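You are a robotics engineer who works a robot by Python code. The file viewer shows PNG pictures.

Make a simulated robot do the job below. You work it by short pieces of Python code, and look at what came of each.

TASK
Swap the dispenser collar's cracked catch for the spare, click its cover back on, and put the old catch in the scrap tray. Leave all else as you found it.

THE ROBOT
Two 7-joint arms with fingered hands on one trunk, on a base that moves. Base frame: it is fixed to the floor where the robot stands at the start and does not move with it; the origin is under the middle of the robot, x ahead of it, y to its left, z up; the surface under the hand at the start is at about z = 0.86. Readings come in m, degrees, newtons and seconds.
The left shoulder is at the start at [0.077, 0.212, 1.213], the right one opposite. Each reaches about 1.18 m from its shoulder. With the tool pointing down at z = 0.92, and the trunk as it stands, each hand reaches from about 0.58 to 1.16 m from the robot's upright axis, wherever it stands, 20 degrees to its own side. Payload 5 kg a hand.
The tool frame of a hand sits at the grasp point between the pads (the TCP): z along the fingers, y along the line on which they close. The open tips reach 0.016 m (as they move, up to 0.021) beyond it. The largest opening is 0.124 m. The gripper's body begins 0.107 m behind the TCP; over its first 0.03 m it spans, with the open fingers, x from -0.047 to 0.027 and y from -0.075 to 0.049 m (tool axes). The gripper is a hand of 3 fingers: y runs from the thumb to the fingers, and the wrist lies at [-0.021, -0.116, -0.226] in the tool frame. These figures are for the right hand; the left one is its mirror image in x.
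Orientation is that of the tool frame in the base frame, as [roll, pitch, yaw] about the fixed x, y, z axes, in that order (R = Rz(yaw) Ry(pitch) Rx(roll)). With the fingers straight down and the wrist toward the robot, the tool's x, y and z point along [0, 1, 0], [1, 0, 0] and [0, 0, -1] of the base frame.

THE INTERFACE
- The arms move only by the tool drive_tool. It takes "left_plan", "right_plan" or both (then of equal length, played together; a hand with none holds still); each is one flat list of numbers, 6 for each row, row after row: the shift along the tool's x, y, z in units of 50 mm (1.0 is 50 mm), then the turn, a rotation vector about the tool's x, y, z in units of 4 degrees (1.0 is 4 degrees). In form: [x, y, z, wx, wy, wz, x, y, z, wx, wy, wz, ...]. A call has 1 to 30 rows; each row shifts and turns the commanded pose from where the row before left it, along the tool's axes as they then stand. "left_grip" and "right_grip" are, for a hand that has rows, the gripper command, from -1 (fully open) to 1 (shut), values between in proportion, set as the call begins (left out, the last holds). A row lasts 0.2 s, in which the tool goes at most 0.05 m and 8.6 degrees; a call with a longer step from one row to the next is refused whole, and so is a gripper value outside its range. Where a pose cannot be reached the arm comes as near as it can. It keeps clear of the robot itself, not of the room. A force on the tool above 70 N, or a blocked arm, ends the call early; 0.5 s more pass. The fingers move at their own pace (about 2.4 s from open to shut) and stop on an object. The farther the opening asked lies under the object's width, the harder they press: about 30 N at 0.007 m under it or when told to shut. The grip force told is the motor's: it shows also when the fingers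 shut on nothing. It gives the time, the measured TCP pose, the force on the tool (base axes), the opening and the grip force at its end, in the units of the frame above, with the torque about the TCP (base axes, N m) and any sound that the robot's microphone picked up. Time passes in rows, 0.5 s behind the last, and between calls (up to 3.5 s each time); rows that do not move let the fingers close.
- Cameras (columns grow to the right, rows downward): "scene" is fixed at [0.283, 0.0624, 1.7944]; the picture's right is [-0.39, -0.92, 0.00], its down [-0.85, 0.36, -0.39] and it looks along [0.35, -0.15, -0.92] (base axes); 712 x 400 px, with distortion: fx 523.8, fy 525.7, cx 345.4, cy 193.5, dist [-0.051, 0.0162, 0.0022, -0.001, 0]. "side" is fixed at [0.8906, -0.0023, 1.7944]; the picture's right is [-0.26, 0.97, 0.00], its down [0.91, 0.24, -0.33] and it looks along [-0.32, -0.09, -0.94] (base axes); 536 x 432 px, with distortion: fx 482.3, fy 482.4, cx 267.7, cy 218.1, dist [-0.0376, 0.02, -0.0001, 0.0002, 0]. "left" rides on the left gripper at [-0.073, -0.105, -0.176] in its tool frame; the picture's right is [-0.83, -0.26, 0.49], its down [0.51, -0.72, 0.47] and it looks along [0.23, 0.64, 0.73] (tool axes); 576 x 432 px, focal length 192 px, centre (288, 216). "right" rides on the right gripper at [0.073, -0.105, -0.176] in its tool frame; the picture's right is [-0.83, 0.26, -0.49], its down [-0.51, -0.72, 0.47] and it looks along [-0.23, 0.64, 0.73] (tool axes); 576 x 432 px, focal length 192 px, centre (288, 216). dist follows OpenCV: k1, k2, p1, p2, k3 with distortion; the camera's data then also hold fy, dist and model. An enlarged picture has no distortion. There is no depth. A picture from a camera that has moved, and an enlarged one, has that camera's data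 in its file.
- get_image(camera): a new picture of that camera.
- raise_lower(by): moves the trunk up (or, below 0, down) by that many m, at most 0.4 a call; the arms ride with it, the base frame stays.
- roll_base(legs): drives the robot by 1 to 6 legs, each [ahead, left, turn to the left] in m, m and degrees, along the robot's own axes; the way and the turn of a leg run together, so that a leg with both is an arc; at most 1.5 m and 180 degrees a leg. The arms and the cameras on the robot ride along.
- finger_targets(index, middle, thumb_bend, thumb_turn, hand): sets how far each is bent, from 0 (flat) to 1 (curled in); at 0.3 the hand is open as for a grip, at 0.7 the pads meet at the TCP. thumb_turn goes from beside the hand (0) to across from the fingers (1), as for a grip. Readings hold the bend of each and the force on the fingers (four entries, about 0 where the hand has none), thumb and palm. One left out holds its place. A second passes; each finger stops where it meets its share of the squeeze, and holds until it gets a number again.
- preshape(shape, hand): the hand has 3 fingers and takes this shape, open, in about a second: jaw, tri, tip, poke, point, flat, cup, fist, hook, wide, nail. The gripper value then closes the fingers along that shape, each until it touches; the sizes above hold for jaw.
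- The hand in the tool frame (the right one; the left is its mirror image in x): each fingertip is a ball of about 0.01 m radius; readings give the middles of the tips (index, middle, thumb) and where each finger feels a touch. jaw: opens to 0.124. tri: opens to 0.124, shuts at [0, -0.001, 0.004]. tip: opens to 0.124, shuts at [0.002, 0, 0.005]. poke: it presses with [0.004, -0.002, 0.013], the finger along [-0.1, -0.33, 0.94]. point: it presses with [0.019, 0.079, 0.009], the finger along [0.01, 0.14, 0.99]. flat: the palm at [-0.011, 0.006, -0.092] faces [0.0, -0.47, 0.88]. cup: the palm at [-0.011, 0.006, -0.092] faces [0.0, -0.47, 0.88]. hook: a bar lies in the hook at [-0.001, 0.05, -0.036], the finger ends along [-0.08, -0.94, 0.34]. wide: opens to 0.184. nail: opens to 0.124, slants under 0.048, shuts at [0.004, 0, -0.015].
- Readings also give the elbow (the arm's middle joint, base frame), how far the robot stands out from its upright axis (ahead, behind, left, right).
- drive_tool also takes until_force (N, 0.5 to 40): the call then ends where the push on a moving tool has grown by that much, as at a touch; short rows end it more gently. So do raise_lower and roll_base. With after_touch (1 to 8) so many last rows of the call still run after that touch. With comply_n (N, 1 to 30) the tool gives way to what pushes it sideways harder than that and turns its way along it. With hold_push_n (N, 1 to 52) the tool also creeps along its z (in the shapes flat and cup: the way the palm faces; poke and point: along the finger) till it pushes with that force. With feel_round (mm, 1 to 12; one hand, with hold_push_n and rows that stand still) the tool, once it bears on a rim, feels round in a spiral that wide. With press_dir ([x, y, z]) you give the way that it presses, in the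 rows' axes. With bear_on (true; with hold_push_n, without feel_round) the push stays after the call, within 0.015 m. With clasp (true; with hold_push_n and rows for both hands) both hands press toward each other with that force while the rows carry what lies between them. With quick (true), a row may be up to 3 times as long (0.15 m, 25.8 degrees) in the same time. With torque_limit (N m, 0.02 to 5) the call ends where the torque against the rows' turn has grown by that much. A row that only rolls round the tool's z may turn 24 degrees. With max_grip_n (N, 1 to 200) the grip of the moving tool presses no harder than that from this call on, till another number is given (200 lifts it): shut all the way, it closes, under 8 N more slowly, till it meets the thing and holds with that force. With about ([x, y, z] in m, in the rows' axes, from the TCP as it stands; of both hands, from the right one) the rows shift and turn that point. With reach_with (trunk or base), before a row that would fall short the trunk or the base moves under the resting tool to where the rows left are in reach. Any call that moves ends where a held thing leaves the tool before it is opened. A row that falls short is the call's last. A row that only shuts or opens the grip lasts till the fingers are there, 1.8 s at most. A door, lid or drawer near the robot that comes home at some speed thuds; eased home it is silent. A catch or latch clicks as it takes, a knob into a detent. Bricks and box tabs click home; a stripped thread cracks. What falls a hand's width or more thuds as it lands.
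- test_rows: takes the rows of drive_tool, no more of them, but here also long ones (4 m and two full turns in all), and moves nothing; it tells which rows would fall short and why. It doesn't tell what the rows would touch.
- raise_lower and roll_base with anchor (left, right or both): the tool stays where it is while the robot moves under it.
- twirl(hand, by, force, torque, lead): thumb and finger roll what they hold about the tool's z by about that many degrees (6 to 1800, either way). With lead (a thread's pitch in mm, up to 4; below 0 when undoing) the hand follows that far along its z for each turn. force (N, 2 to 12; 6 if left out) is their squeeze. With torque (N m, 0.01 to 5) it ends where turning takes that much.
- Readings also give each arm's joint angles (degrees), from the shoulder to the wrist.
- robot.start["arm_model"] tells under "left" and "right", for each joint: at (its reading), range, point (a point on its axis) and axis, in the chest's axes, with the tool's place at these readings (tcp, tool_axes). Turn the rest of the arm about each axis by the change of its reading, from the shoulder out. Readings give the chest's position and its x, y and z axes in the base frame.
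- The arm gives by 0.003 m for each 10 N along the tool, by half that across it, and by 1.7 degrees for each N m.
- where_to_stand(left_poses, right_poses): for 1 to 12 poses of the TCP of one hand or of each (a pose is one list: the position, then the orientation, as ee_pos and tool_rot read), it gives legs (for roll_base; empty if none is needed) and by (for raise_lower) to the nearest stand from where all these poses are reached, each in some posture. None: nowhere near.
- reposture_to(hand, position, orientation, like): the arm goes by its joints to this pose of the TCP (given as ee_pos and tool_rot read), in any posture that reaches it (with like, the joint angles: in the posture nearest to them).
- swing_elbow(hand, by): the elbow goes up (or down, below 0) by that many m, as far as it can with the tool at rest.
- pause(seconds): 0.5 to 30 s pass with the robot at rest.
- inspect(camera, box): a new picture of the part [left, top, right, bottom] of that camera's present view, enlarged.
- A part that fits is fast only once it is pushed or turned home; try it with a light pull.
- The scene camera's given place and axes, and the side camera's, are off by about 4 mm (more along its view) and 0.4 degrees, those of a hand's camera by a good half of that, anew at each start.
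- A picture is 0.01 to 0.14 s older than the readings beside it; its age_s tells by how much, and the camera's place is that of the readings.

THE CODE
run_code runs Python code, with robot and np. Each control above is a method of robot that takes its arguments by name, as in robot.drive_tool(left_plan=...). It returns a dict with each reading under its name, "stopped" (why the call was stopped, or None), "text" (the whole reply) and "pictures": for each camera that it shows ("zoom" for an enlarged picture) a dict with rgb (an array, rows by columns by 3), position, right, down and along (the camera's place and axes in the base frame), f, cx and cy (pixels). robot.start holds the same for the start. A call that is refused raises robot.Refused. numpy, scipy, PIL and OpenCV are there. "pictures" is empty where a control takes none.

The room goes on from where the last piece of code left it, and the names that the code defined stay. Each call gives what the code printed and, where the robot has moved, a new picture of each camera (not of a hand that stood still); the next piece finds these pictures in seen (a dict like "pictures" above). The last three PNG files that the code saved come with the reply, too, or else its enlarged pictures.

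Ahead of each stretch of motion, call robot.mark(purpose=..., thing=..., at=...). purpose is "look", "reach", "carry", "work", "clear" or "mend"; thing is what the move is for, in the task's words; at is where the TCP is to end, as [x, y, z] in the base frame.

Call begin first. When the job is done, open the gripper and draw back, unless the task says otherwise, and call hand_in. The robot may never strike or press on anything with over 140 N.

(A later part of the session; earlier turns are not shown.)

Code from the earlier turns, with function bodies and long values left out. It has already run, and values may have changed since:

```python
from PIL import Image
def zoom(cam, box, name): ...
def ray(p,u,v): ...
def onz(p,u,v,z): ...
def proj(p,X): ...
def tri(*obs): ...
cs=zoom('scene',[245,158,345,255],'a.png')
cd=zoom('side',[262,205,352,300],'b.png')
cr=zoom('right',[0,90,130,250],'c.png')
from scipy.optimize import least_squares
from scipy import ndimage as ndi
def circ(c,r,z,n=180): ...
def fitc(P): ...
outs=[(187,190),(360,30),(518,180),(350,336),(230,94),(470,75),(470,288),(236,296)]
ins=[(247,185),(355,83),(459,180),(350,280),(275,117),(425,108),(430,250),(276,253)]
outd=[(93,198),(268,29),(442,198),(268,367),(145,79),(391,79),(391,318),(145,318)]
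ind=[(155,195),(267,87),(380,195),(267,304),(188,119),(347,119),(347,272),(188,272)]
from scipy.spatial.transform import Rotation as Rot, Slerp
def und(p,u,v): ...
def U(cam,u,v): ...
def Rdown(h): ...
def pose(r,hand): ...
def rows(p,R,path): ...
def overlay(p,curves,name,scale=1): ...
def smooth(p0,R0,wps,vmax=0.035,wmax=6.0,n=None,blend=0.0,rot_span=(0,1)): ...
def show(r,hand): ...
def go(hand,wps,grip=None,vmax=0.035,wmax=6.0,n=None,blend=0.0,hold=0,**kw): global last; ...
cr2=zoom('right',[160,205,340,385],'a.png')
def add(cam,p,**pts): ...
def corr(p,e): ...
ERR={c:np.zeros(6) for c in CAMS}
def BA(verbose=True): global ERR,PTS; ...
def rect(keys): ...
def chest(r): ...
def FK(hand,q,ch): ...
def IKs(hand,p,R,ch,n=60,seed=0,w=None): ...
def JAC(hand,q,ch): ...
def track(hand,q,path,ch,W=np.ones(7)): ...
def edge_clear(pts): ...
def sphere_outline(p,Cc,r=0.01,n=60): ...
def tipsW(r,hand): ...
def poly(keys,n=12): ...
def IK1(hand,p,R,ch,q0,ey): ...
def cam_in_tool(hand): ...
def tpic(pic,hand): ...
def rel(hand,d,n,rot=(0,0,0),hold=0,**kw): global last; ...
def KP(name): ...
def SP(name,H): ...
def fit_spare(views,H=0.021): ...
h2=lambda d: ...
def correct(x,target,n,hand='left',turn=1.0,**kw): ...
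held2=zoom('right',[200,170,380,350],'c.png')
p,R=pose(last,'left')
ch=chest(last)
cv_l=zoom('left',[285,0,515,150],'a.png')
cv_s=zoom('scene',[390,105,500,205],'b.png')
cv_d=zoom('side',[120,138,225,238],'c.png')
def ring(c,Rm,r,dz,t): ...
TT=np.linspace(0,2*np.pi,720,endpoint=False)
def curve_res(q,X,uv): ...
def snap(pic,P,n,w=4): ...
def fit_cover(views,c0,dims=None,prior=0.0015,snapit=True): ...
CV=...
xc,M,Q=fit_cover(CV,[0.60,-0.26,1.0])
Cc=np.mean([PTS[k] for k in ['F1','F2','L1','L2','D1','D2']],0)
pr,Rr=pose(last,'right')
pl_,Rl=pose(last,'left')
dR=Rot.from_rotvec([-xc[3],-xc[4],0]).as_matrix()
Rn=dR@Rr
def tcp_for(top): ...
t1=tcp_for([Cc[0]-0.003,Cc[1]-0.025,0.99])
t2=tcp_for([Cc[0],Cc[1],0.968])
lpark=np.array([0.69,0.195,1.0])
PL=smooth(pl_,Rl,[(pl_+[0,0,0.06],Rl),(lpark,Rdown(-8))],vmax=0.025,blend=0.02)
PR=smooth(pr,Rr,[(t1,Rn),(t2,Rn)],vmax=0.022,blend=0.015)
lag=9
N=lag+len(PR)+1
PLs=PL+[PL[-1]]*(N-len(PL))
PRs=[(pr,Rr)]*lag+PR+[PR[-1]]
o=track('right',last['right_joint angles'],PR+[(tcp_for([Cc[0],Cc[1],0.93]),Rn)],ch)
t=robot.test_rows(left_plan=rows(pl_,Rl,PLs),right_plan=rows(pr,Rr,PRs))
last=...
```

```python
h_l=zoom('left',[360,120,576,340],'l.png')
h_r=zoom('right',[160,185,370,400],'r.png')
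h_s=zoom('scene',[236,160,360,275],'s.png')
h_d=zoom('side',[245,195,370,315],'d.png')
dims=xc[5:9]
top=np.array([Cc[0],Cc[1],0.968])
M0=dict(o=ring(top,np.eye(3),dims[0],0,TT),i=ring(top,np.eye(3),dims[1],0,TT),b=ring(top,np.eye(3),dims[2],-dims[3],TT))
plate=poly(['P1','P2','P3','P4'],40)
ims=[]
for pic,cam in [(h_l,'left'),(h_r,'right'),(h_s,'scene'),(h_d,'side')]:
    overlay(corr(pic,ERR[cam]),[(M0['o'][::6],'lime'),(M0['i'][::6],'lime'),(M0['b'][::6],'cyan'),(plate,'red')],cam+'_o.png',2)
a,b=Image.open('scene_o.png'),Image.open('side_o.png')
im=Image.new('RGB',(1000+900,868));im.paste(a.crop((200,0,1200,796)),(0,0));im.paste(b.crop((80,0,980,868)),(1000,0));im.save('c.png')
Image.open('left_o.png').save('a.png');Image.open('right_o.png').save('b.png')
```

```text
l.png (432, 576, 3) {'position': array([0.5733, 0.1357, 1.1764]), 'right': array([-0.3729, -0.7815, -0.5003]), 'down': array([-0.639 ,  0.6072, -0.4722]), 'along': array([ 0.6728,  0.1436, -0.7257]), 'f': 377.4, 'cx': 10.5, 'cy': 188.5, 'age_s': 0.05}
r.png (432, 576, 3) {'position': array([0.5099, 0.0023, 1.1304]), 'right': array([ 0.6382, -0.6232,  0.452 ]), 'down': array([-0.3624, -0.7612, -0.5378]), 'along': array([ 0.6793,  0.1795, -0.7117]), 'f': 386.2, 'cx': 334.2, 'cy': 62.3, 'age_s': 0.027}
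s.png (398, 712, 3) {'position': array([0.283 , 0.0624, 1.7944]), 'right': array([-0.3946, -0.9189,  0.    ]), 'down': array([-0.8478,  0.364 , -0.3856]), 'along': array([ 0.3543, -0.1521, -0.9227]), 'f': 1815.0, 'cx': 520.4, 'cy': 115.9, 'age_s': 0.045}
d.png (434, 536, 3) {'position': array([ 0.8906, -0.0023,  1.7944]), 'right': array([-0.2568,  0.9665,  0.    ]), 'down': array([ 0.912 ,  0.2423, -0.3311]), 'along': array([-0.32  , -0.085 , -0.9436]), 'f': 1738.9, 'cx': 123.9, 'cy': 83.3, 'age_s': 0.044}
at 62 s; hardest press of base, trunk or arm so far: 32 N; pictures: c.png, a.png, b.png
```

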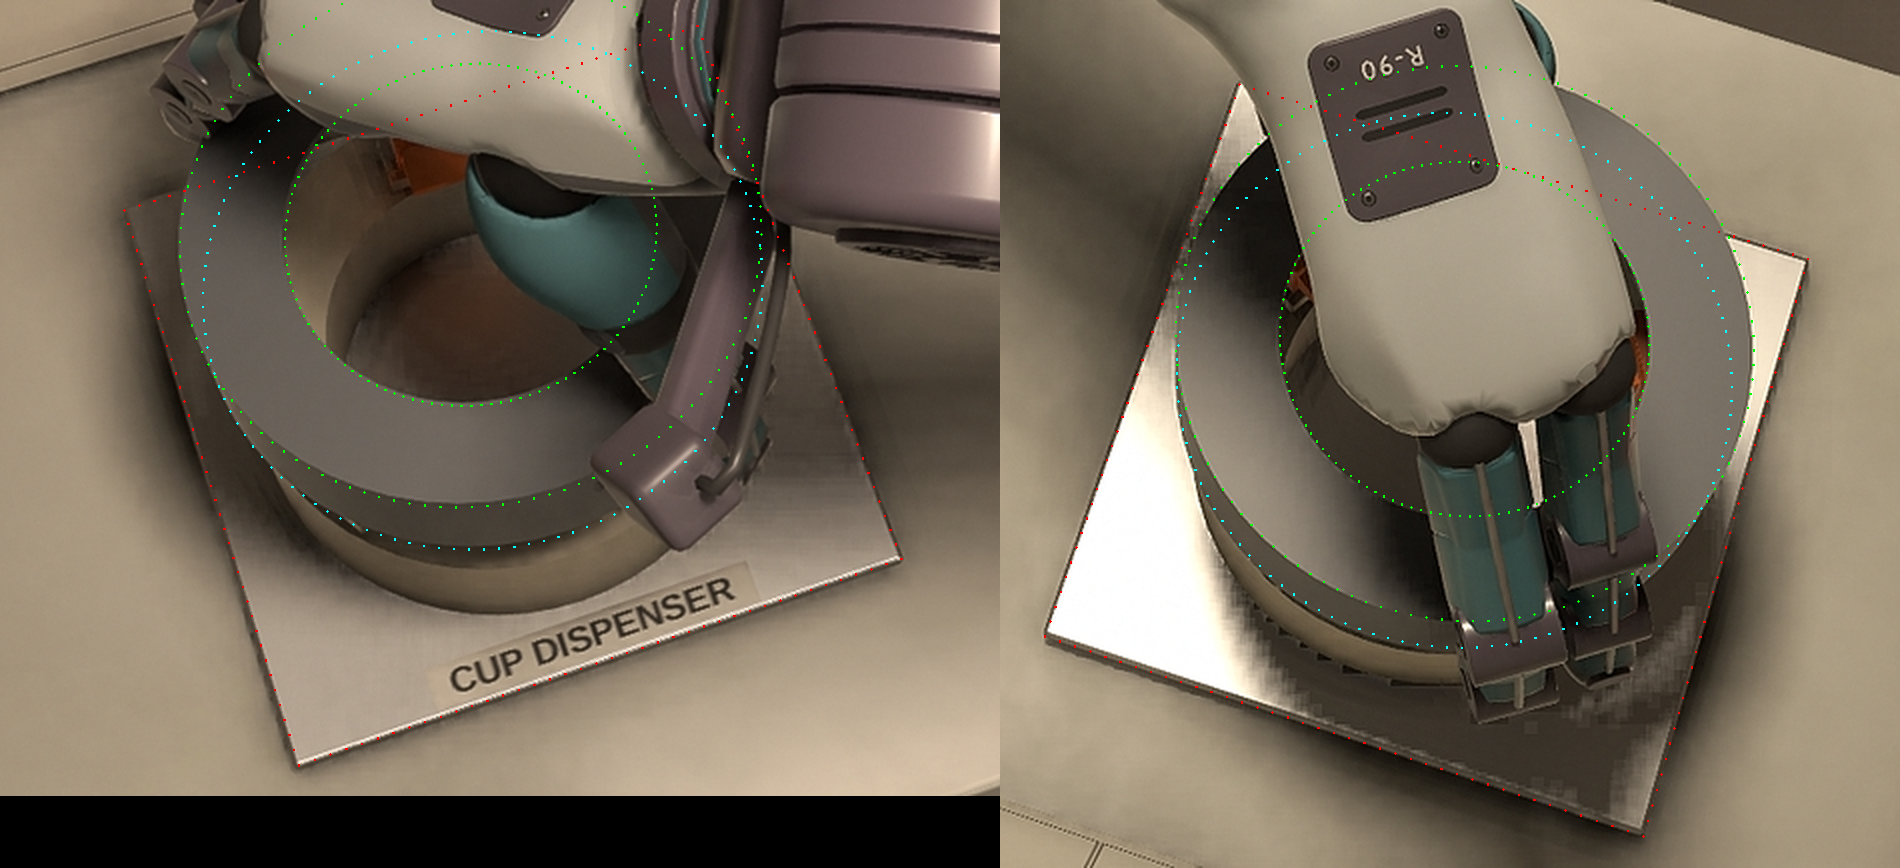

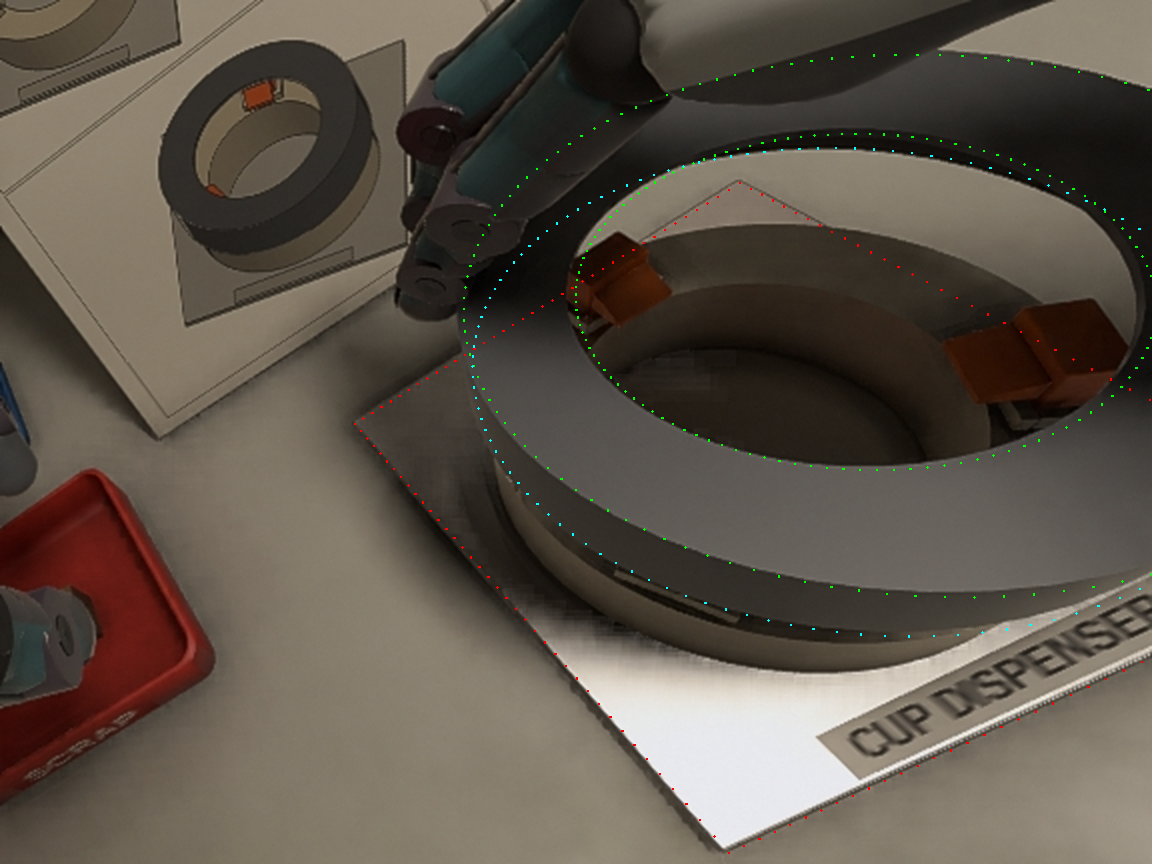

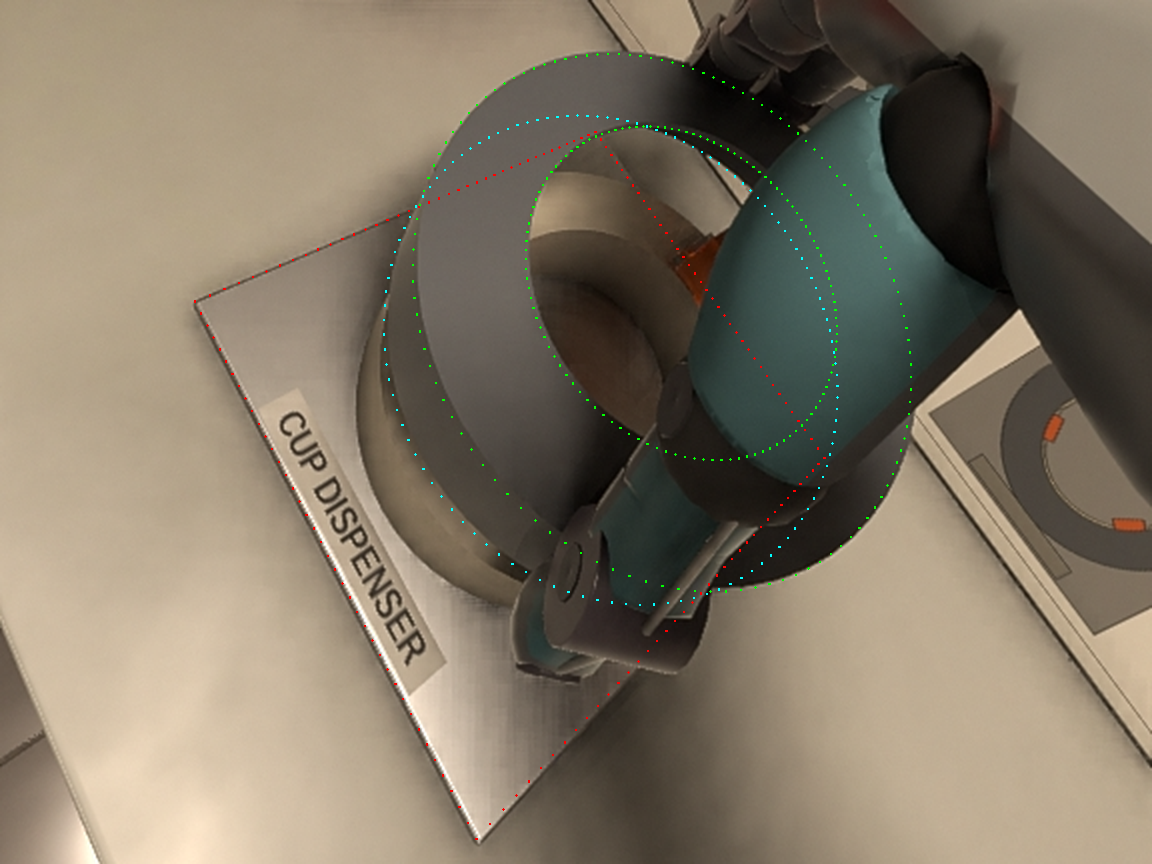

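```python
def reg(pic,cam,pts):
    """re-aim a picture's camera on the plate's corners; returns a picture that corr(.,ERR[cam]) makes right"""
    def f(w):
        q=corr(corr(pic,np.r_[0,0,0,w]),ERR[cam])
        return np.r_[np.concatenate([proj(q,PTS[k])[0]-np.array(uv) for k,uv in pts.items()]),w/np.radians(0.3)]
    s=least_squares(f,np.zeros(3),x_scale=1e-3);print(cam,np.degrees(s.x),np.round(s.fun[:-3],1))
    return corr(pic,np.r_[0,0,0,s.x])
def tf(L,dx=0): return [((u+dx)/2-0.25,v/2-0.25) for u,v in L]
def tfd(D,dx=0): return {k:tf([v],dx)[0] for k,v in D.items()}
HV=[(reg(h_l,'left',tfd(dict(P3=(353,423),P2=(723,852),P4=(740,179)))),'left',dict(o=tf([(470,370),(520,450),(650,535),(800,580),(950,590),(1100,578),(1000,55),(1100,75)]),i=tf([(575,330),(640,405),(750,450),(860,465),(1000,450),(1100,400)]),b=tf([(520,495),(800,630),(900,635),(1030,618)]))),
    (reg(h_r,'right',tfd(dict(P2=(193,302),P1=(479,843)))),'right',dict(o=tf([(610,51),(520,75),(450,140),(418,260),(440,390),(490,480),(760,587),(850,545),(900,470)]),i=tf([(600,135),(570,155),(530,250),(560,365),(620,430)]),b=tf([(388,330),(410,450),(470,540)]))),
    (reg(h_s,'scene',tfd(dict(P2=(298,767),P1=(902,558),P3=(126,211)),200)),'scene',dict(o=tf([(180,245),(205,365),(290,460),(400,500),(480,503),(560,490)],200),i=tf([(285,235),(310,325),(390,388),(470,402),(560,380)],200),b=tf([(400,540),(470,547),(560,533)],200))),
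    (reg(h_d,'side',tfd(dict(P4=(1045,634),P3=(1642,833),P2=(1806,259)),-920)),'side',dict(o=tf([(1600,100),(1700,200),(1752,350),(1715,490),(1180,330),(1215,200),(1200,460),(1290,570),(1400,617)],-920),i=tf([(1282,330),(1310,435),(1390,500),(1648,330)],-920)))]
xh,M,Q=fit_cover(HV,top,dims=dims,prior=0.0004)
print('as found:')
SV=[(cs,'scene',dict(o=outs,i=ins,b=[(345,360),(280,345),(420,340)])),(cd,'side',dict(o=outd,i=ind)),
    (reg(cr2,'right',dict(P2=(93,125),P1=(247,420))),'right',dict(o=[(315,30),(260,45),(220,85),(201,150),(215,215),(255,270),(380,48)],i=[(327,69),(285,82),(256,145),(275,205),(385,105)])),
    (reg(cr,'right',dict(P4=(307,237))),'right',dict(o=[(20,46),(100,80),(160,128),(165,172),(110,222),(20,254)],i=[(20,86),(97,150),(70,185),(20,208)],b=[(20,298),(100,275),(170,228)]))]
xs,_,_=fit_cover(SV,[0.6365,0.004,0.931],dims=dims,prior=0.0004)
```

```text
left [-0.2129  0.0745 -0.1293] [ 0.2 -0.5  0.8 -0.9 -0.3  1.5]
right [0.0772 0.0411 0.133 ] [ 0.7  1.  -0.9 -0.7]
scene [ 0.0038 -0.0042  0.0244] [ 0.7 -0.6 -0.   0.7 -0.6 -0. ]
side [-0.037   0.0154 -0.0381] [-0.6  0.1  0.1  0.7  0.4 -0.8]
centre [0.6373 0.0044 0.969 ] tilt about x,y [-0.1804  0.0764] dims [0.0716 0.0458 0.0713 0.0338] shifts [ 0.8105 -0.0508  0.0734 -0.0529 -0.1216  0.0734  0.1679  0.0124] rms 1.1900752412104354
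as found:
right [-0.0363 -0.0307  0.0822] [ 0.2  0.2 -0.3 -0.1]
right [0.002  0.0304 0.0075] [ 0. -0.]
centre [0.6364 0.0041 0.9301] tilt about x,y [-0.3025  0.138 ] dims [0.0716 0.0458 0.0713 0.0338] shifts [-0.1137  0.0564  0.3666 -0.0746  0.3718  0.0601  0.0389  0.2381] rms 0.8478746433523553
at 62 s; hardest press of base, trunk or arm so far: 32 N; pictures: none, as the robot has not moved
```

```python
pr,Rr=pose(last,'right');hover=pr.copy()
pl=[]
dxy=xs[:2]-xh[:2]
for k,dz in enumerate([2,4,5,5,5,4,3,2,1.5,1.5,1.5,1.5,1.2,1.2,1.2,1.2]):
    d=np.r_[dxy/3 if k<3 else [0,0],-dz/1000]
    pl+=list(Rr.T@d/0.05)+[0,0,0]
robot.mark(purpose='work',thing='cover',at=(pr+[dxy[0],dxy[1],-0.039]).tolist())
last=robot.drive_tool(right_plan=[float(v) for v in pl],until_force=6)
show(last,'right');print('went down',hover[2]-last['right_ee_pos'][2])
h_l2=zoom('left',[360,120,576,340],'a.png')
h_r2=zoom('right',[160,185,370,400],'b.png')
```

```text
ee_pos [0.6381, 0.0075, 0.9162]
  tool_rot [177.3, -3.6, 120.2]
  wrist_force [2.8, 4.2, 0.0]
  ft_torque [-0.07, 0.11, -0.01]
  width 0.1339
  grip_force 29.6
  bend [0.29, 0.29, 0.1, 0.97]
  finger forces [30.9, 16.8, 0.1, 0.0, 42.8, 0.1]
  fingertips [[0.0089, 0.0756, 0.0009], [-0.0144, 0.0731, 0.0057], [0.0009, -0.0832, -0.0026]]
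  t 65.5 stopped stopped in row 16 (right hand): the force on the tool changed by as much as was asked; the commanded pose now lies on the row's line, as far along as the tool got {'right_touch': [[0.0094, 0.0679, -0.0111], [-0.0138, 0.066, 0.0057], [0.0016, -0.0741, -0.0182]], 'heard': 'snap'}
went down 0.039899999999999936
a.png (432, 576, 3) {'position': array([0.5736, 0.136 , 1.1759]), 'right': array([-0.3733, -0.7816, -0.4997]), 'down': array([-0.6394,  0.6071, -0.4718]), 'along': array([ 0.6722,  0.1434, -0.7263]), 'f': 377.4, 'cx': 10.5, 'cy': 188.5, 'age_s': 0.041}
b.png (432, 576, 3) {'position': array([0.5094, 0.0036, 1.0922]), 'right': array([ 0.6385, -0.6232,  0.4515]), 'down': array([-0.3643, -0.7616, -0.536 ]), 'along': array([ 0.6779,  0.1777, -0.7133]), 'f': 386.2, 'cx': 334.2, 'cy': 62.3, 'age_s': 0.051}
at 65 s; hardest press of base, trunk or arm so far: 32 N; pictures: scene, right, side, a.png, b.png
```

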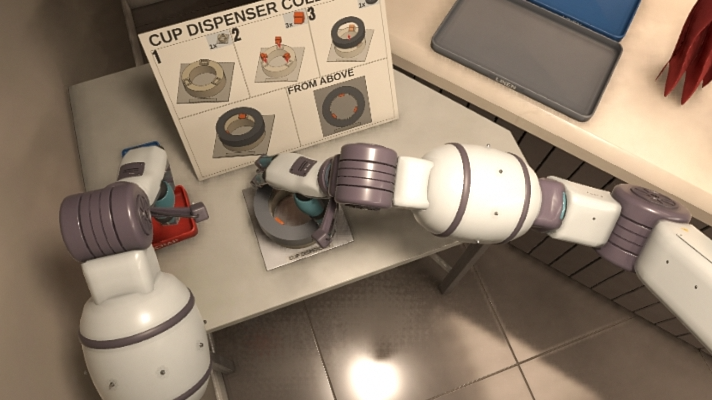

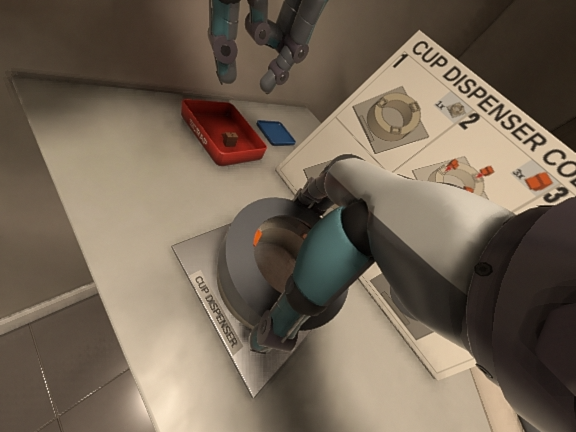

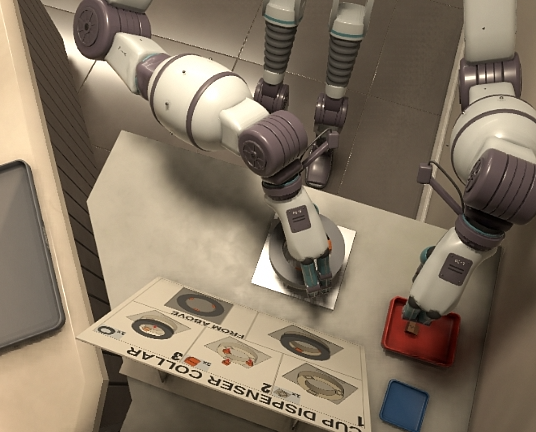

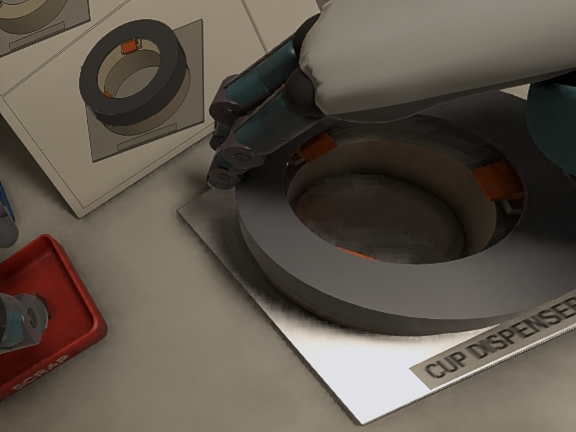

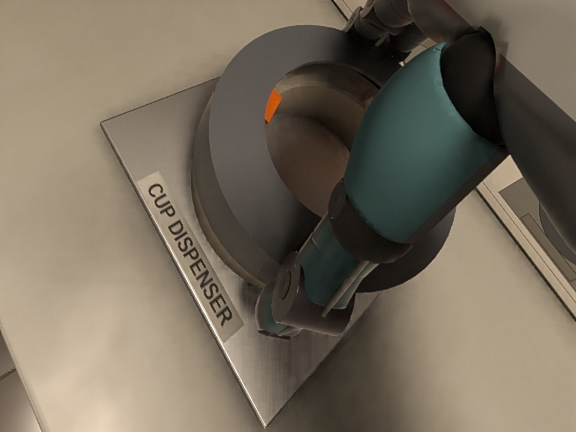

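```python
pr,Rr=pose(last,'right');snap_p=pr.copy()
def wrow(d): return [float(v) for v in Rr.T@np.array(d)/0.05]+[0.0,0.0,0.0]
last=robot.drive_tool(right_plan=wrow([0.0003,0.0004,-0.0015])*2+[0.0]*12)
show(last,'right')
Fz=last['right_mean force'][2];print('Fz',Fz)
if Fz>4:
    up=0.003+min(0.0015,3.0*0.003/Fz)
    last=robot.drive_tool(right_plan=wrow([0,0,up/3])*3+[0.0]*12)
    print('up',up);show(last,'right')
```

```text
ee_pos [0.6382, 0.0075, 0.916]
  tool_rot [177.3, -3.6, 120.2]
  wrist_force [1.8, 2.9, 4.2]
  ft_torque [-0.02, 0.12, -0.01]
  width 0.1339
  grip_force 29.9
  bend [0.29, 0.29, 0.1, 0.97]
  finger forces [31.3, 16.4, 0.0, 0.0, 43.3, 0.1]
  fingertips [[0.0089, 0.0756, 0.0009], [-0.0144, 0.0731, 0.0057], [0.0009, -0.0832, -0.0026]]
  t 66.3 stopped None {'left_mean force': [-0.16, 0.05, 0.32], 'right_mean force': [2.28, 2.64, 3.38], 'right_touch': [[0.0104, 0.0676, -0.012], [-0.0143, 0.066, 0.0058], [0.0023, -0.0739, -0.0175]]}
Fz 3.38
at 66 s; hardest press of base, trunk or arm so far: 32 N; pictures: scene, side
```

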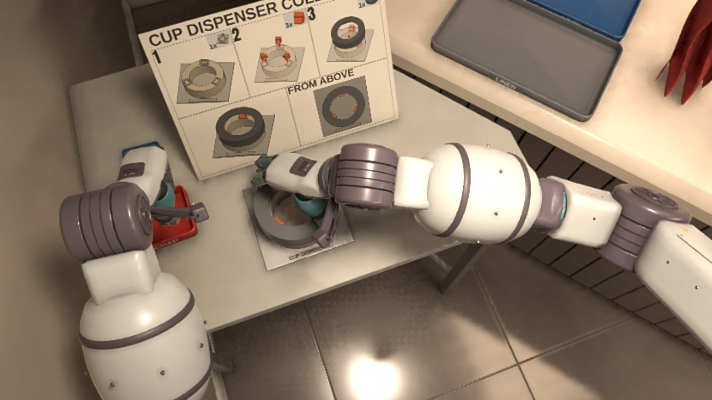

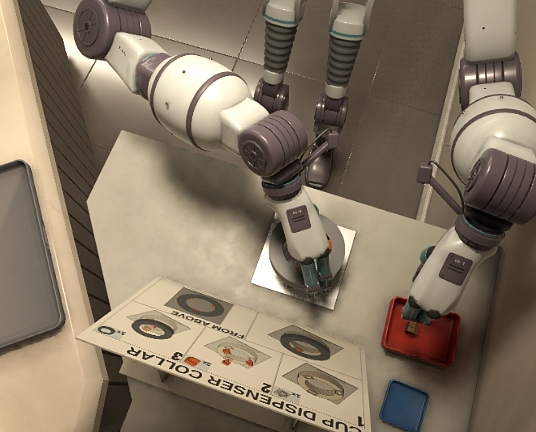

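```python
last=robot.drive_tool(right_plan=wrow([0.0002,0.0002,-0.0015])*2+[0.0]*12)
show(last,'right')
```

```text
ee_pos [0.6382, 0.0076, 0.9157]
  tool_rot [177.2, -3.6, 120.3]
  wrist_force [0.6, 0.1, 10.3]
  ft_torque [-0.02, 0.15, 0.02]
  width 0.1339
  grip_force 30.4
  bend [0.29, 0.29, 0.1, 0.97]
  finger forces [31.1, 16.2, 0.0, 0.0, 44.8, 0.1]
  fingertips [[0.0089, 0.0756, 0.0009], [-0.0146, 0.0719, 0.0055], [0.0009, -0.0832, -0.0026]]
  t 67.2 stopped None {'left_mean force': [0.34, 0.08, 0.12], 'right_mean force': [0.33, 0.65, 10.69], 'right_touch': [[0.0104, 0.0674, -0.0124], [-0.0143, 0.066, 0.0055], [0.002, -0.0741, -0.0175]]}
at 67 s; hardest press of base, trunk or arm so far: 32 N; pictures: scene, side
```

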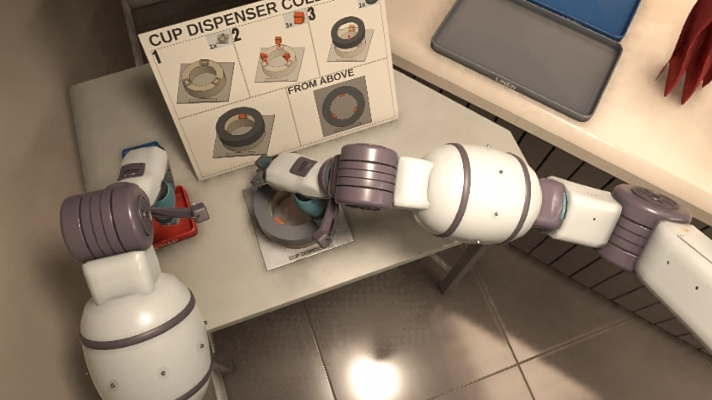

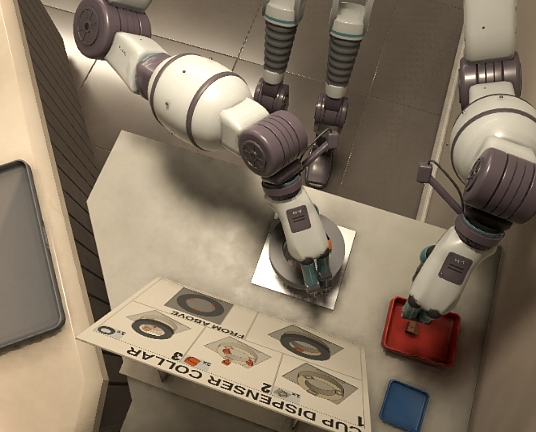

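```python
last=robot.drive_tool(right_plan=wrow([0,0,0.002])*2+wrow([0,0,0.001])+wrow([0,0,0.0007])+[0.0]*12)
show(last,'right')
```

```text
ee_pos [0.6382, 0.0077, 0.9162]
  tool_rot [177.2, -3.6, 120.3]
  wrist_force [-2.0, -1.6, -0.5]
  ft_torque [0.01, 0.04, 0.02]
  width 0.1339
  grip_force 29.7
  bend [0.29, 0.3, 0.1, 0.97]
  finger forces [29.5, 15.9, 0.0, 0.0, 46.8, 0.0]
  fingertips [[0.0093, 0.0766, 0.0018], [-0.0146, 0.0719, 0.0055], [0.0009, -0.0832, -0.0026]]
  t 68.5 stopped None {'left_mean force': [-0.41, -0.25, -0.06], 'right_mean force': [-2.16, -2.24, 0.0], 'right_touch': [[0.0096, 0.0672, -0.0111], [-0.0145, 0.0665, 0.006], [0.0024, -0.074, -0.018]]}
at 69 s; hardest press of base, trunk or arm so far: 32 N; pictures: scene, side
```

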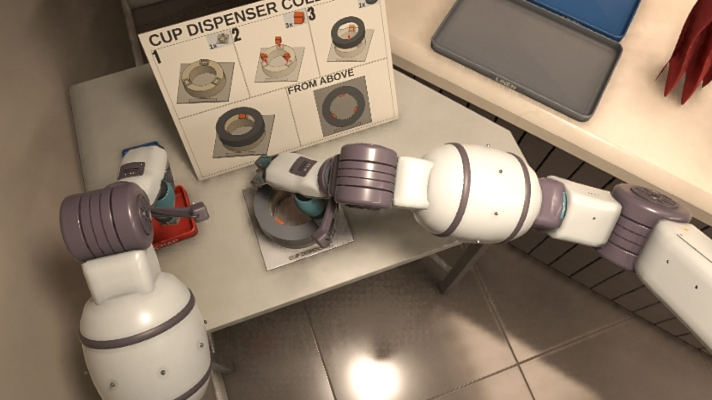

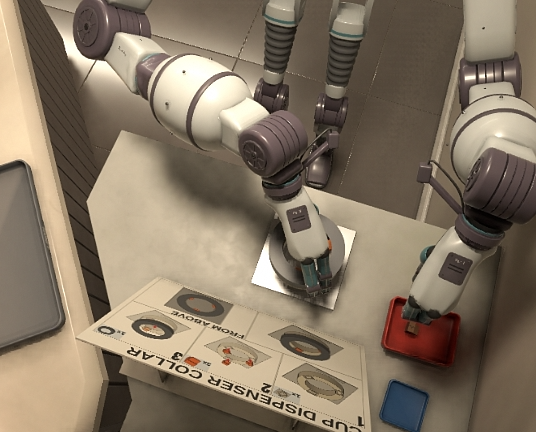

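```python
last=robot.drive_tool(right_plan=wrow([-0.0002,-0.0002,0.0007])*2+[0.0]*12)
show(last,'right')
```

```text
ee_pos [0.6383, 0.0077, 0.9163]
  tool_rot [177.3, -3.6, 120.3]
  wrist_force [0.2, 0.7, -2.9]
  ft_torque [-0.01, 0.13, 0.02]
  width 0.1339
  grip_force 30.3
  bend [0.29, 0.3, 0.1, 0.97]
  finger forces [32.7, 15.1, 0.0, 0.0, 48.0, 0.0]
  fingertips [[0.0088, 0.0755, 0.0014], [-0.0146, 0.0719, 0.0055], [0.0009, -0.0832, -0.0026]]
  t 69.4 stopped None {'left_mean force': [0.34, -0.11, 0.08], 'right_mean force': [-0.22, 0.22, -3.22], 'right_touch': [[0.0101, 0.0669, -0.0109], [-0.0138, 0.0662, 0.0067], [0.002, -0.0747, -0.0185]]}
at 69 s; hardest press of base, trunk or arm so far: 32 N; pictures: scene, side
```

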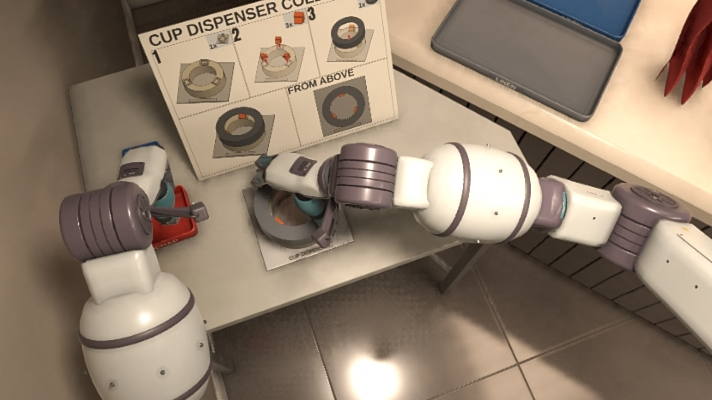

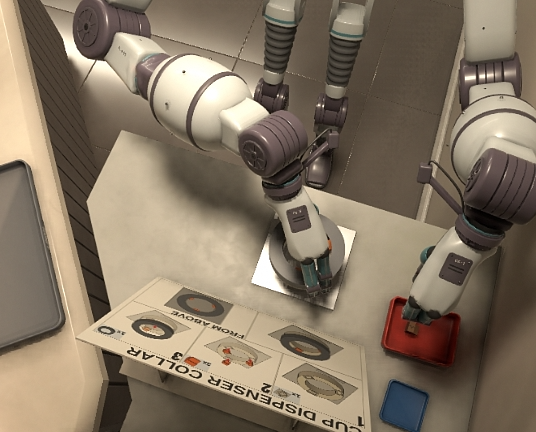

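```python
end=np.array([0.60,-0.25,1.04])
robot.mark(purpose='clear',thing='cover',at=end.tolist())
last=robot.drive_tool(right_plan=wrow([0,0,-0.0012])+[0.0]*6*3,right_grip=-1.0)
show(last,'right')
if last['right_width']>0.17 and max(last['right_finger forces'])<1.5:
    p,R=pose(last,'right')
    r=go('right',[(p+[0,0,0.07],R),(end,Rdown(25))],vmax=0.028,blend=0.02)
    f_s=zoom('scene',[245,158,345,255],'a.png')
    f_d=zoom('side',[262,205,352,300],'b.png')
    Image.fromarray(np.vstack([cs['rgb'],f_s['rgb']])).save('a.png')
    Image.fromarray(np.hstack([cd['rgb'],f_d['rgb']])).save('b.png')
    f_l=zoom('left',[360,120,576,340],'c.png')
```

```text
ee_pos [0.6368, 0.0057, 0.9165]
  tool_rot [176.9, -3.7, 120.2]
  wrist_force [0.3, 0.2, -0.6]
  ft_torque [-0.01, -0.02, -0.01]
  width 0.1699
  grip_force 0.1
  bend [0.21, 0.23, 0.0, 1.0]
  finger forces [0.0, 0.0, 0.0, 0.1, 0.0, 0.1]
  fingertips [[0.0078, 0.0923, -0.013], [-0.0152, 0.0887, -0.0069], [-0.0009, -0.0978, -0.0147]]
  t 70.7 stopped None {'left_mean force': [-0.04, -0.06, 0.11], 'right_mean force': [1.44, 0.48, 0.8]}
at 71 s; hardest press of base, trunk or arm so far: 32 N; pictures: scene, right, side
```

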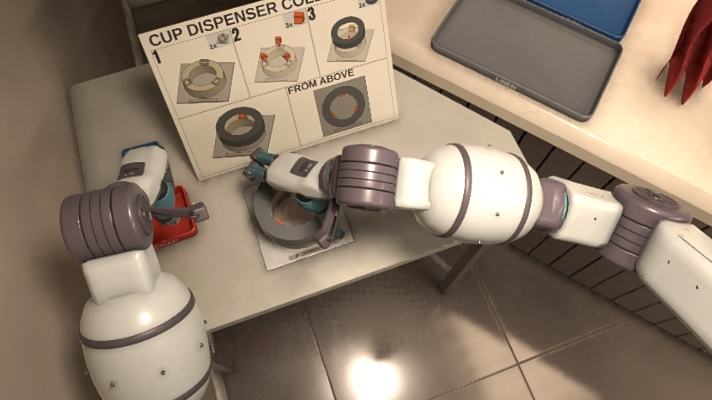

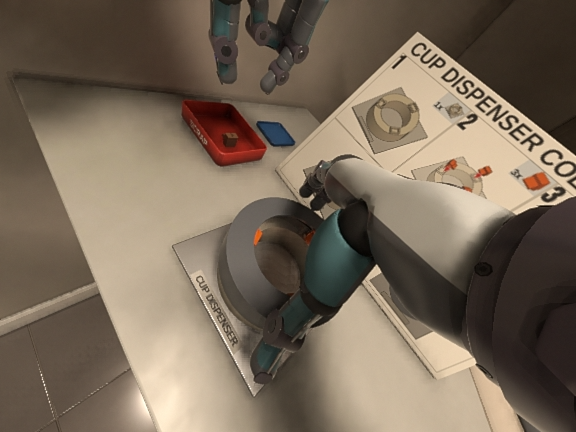

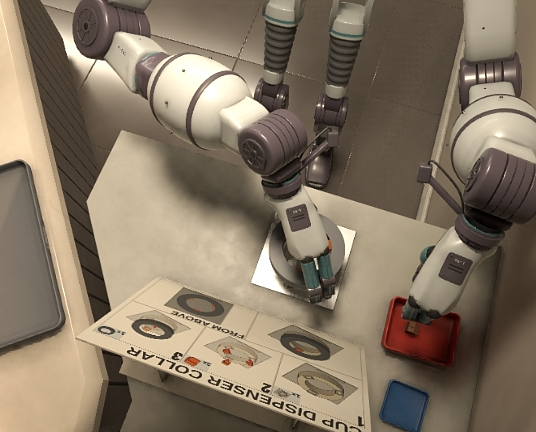

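```python
p,R=pose(last,'right')
plan=rows(p,R,smooth(p,R,[(p+[0,0,0.07],R),(end,Rdown(25))],vmax=0.028,blend=0.02))
last=robot.drive_tool(right_plan=plan,left_plan=[0.0]*len(plan),left_grip=-1.0)
show(last,'right');print(last['left_width'],last['left_elbow'],[l for l in last['text'].split('\n') if not l.startswith(('left_','right_'))])
f_s=zoom('scene',[245,158,345,255],'a.png')
f_d=zoom('side',[262,205,352,300],'b.png')
Image.fromarray(np.vstack([cs['rgb'],f_s['rgb']])).save('a.png')
Image.fromarray(np.hstack([cd['rgb'],f_d['rgb']])).save('b.png')
f_l=zoom('left',[250,130,576,350],'c.png')
fit_cover([(f_s,'scene',dict(o=outs,i=ins,b=[(345,360),(280,345),(420,340)])),(f_d,'side',dict(o=outd,i=ind))],[0.6365,0.004,0.931],dims=dims,prior=0.0004);
fit_cover([(cs,'scene',dict(o=outs,i=ins,b=[(345,360),(280,345),(420,340)])),(cd,'side',dict(o=outd,i=ind))],[0.6365,0.004,0.931],dims=dims,prior=0.0004);
```

```text
ee_pos [0.6029, -0.2492, 1.0411]
  tool_rot [-179.9, 0.0, 115.2]
  wrist_force [0.0, 0.1, 0.8]
  ft_torque [0.02, -0.04, -0.01]
  width 0.1832
  grip_force 0.0
  bend [0.14, 0.16, 0.0, 1.0]
  finger forces [0.0, 0.0, 0.0, 0.1, 0.0, 0.0]
  fingertips [[0.0085, 0.1011, -0.0186], [-0.0152, 0.1009, -0.0183], [-0.0002, -0.1031, -0.0198]]
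  t 74.5 stopped None {}
0.1185 [0.2145, 0.2805, 0.9694] ['t: 74.5', "left joints allow a turn about the tool's z of: [200.0, -140.0]", "right joints allow a turn about the tool's z of: [320.0, -20.0]", 'trunk travel left (down, up): [-0.548, 0.015]', 'robot x, y, heading: [-0.0014, -0.1198, -0.0]', 'stands out: [0.772, 0.26, 0.478, 0.637]', 'chest position: [-0.0033, -0.1182, 1.3697]', 'chest axes: [[0.9838, 0.0015, -0.1794], [-0.0015, 1.0, 0.0], [0.1794, 0.0003, 0.9838]]', 'hardest press of base, trunk or arm so far: 32 N', 'stops so far: 1']
a.png (398, 712, 3) {'position': array([0.283 , 0.0624, 1.7944]), 'right': array([-0.3946, -0.9189,  0.    ]), 'down': array([-0.8478,  0.364 , -0.3856]), 'along': array([ 0.3543, -0.1521, -0.9227]), 'f': 2152.5, 'cx': 563.4, 'cy': 145.7, 'age_s': 0.046}
b.png (434, 536, 3) {'position': array([ 0.8906, -0.0023,  1.7944]), 'right': array([-0.2568,  0.9665,  0.    ]), 'down': array([ 0.912 ,  0.2423, -0.3311]), 'along': array([-0.32  , -0.085 , -0.9436]), 'f': 2198.9, 'cx': 88.3, 'cy': 59.7, 'age_s': 0.045}
c.png (432, 576, 3) {'position': array([0.572 , 0.1361, 1.1758]), 'right': array([-0.3729, -0.7814, -0.5003]), 'down': array([-0.6389,  0.6073, -0.4723]), 'along': array([ 0.673 ,  0.1435, -0.7256]), 'f': 339.6, 'cx': 67.1, 'cy': 173.6, 'age_s': 0.051}
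centre [0.6365 0.0038 0.9297] tilt about x,y [0.0579 0.0269] dims [0.0716 0.0458 0.0713 0.0338] shifts [0.0984 0.022  0.0639 0.0678] rms 0.7967915754152934
centre [0.6365 0.0037 0.9295] tilt about x,y [0.1653 0.1852] dims [0.0716 0.0458 0.0713 0.0338] shifts [0.1216 0.0434 0.0684 0.0932] rms 0.8518603578430778
at 75 s; hardest press of base, trunk or arm so far: 32 N; pictures: scene, right, left, side, a.png, b.png, c.png
```

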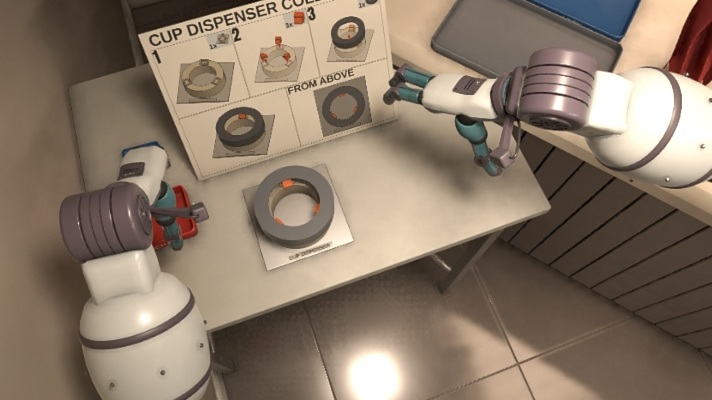

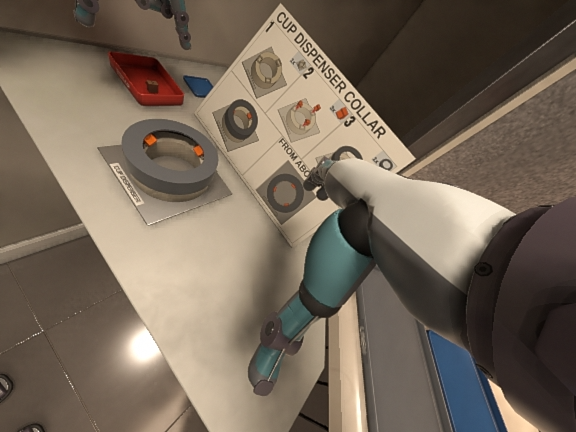

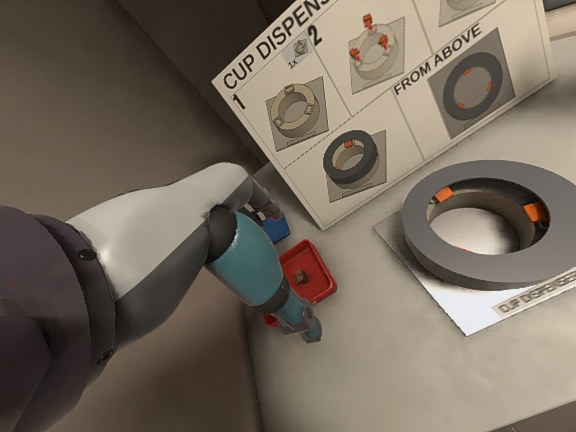

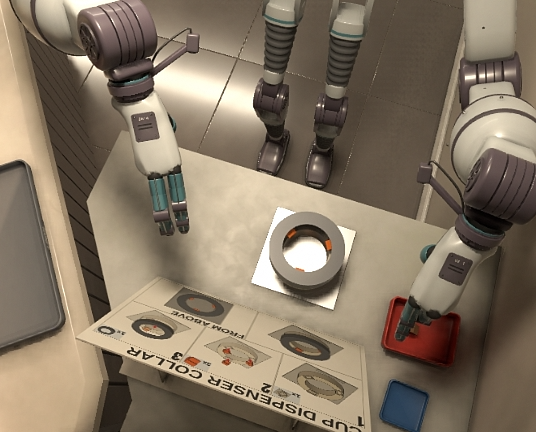

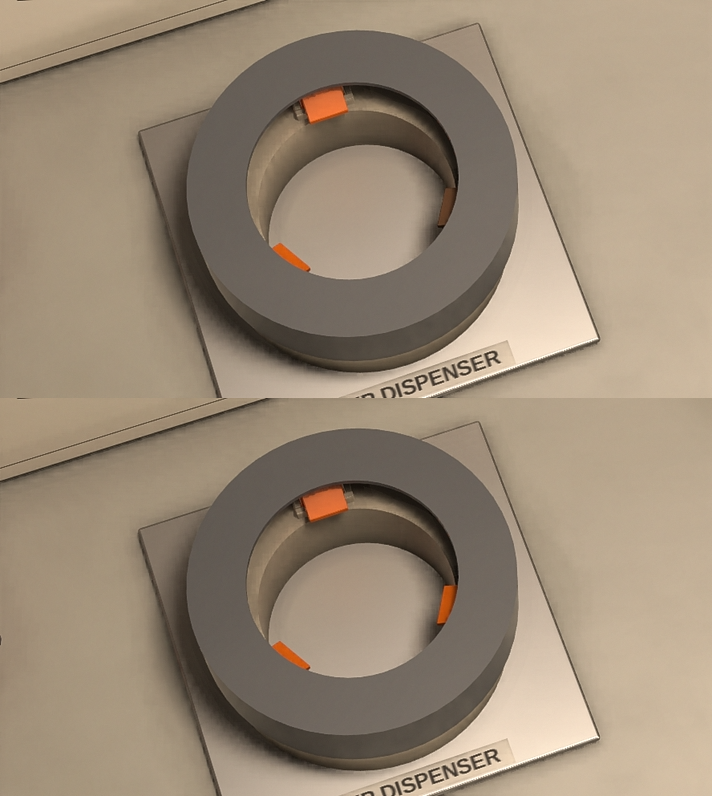

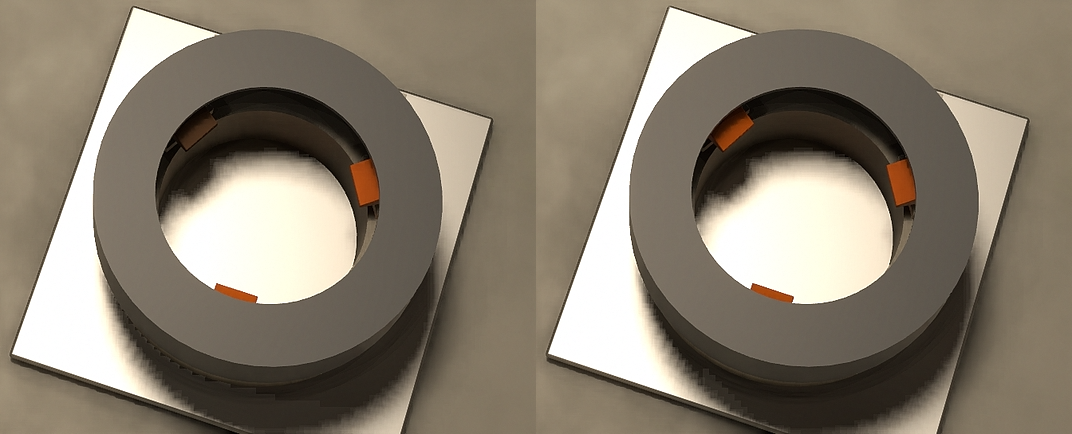

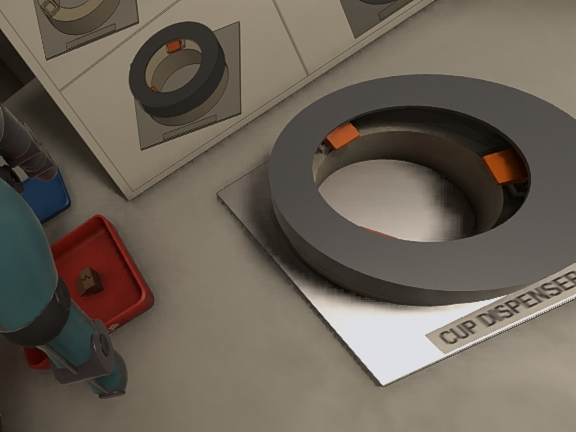

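Request:
hand_in()

```text
Handed in.
```

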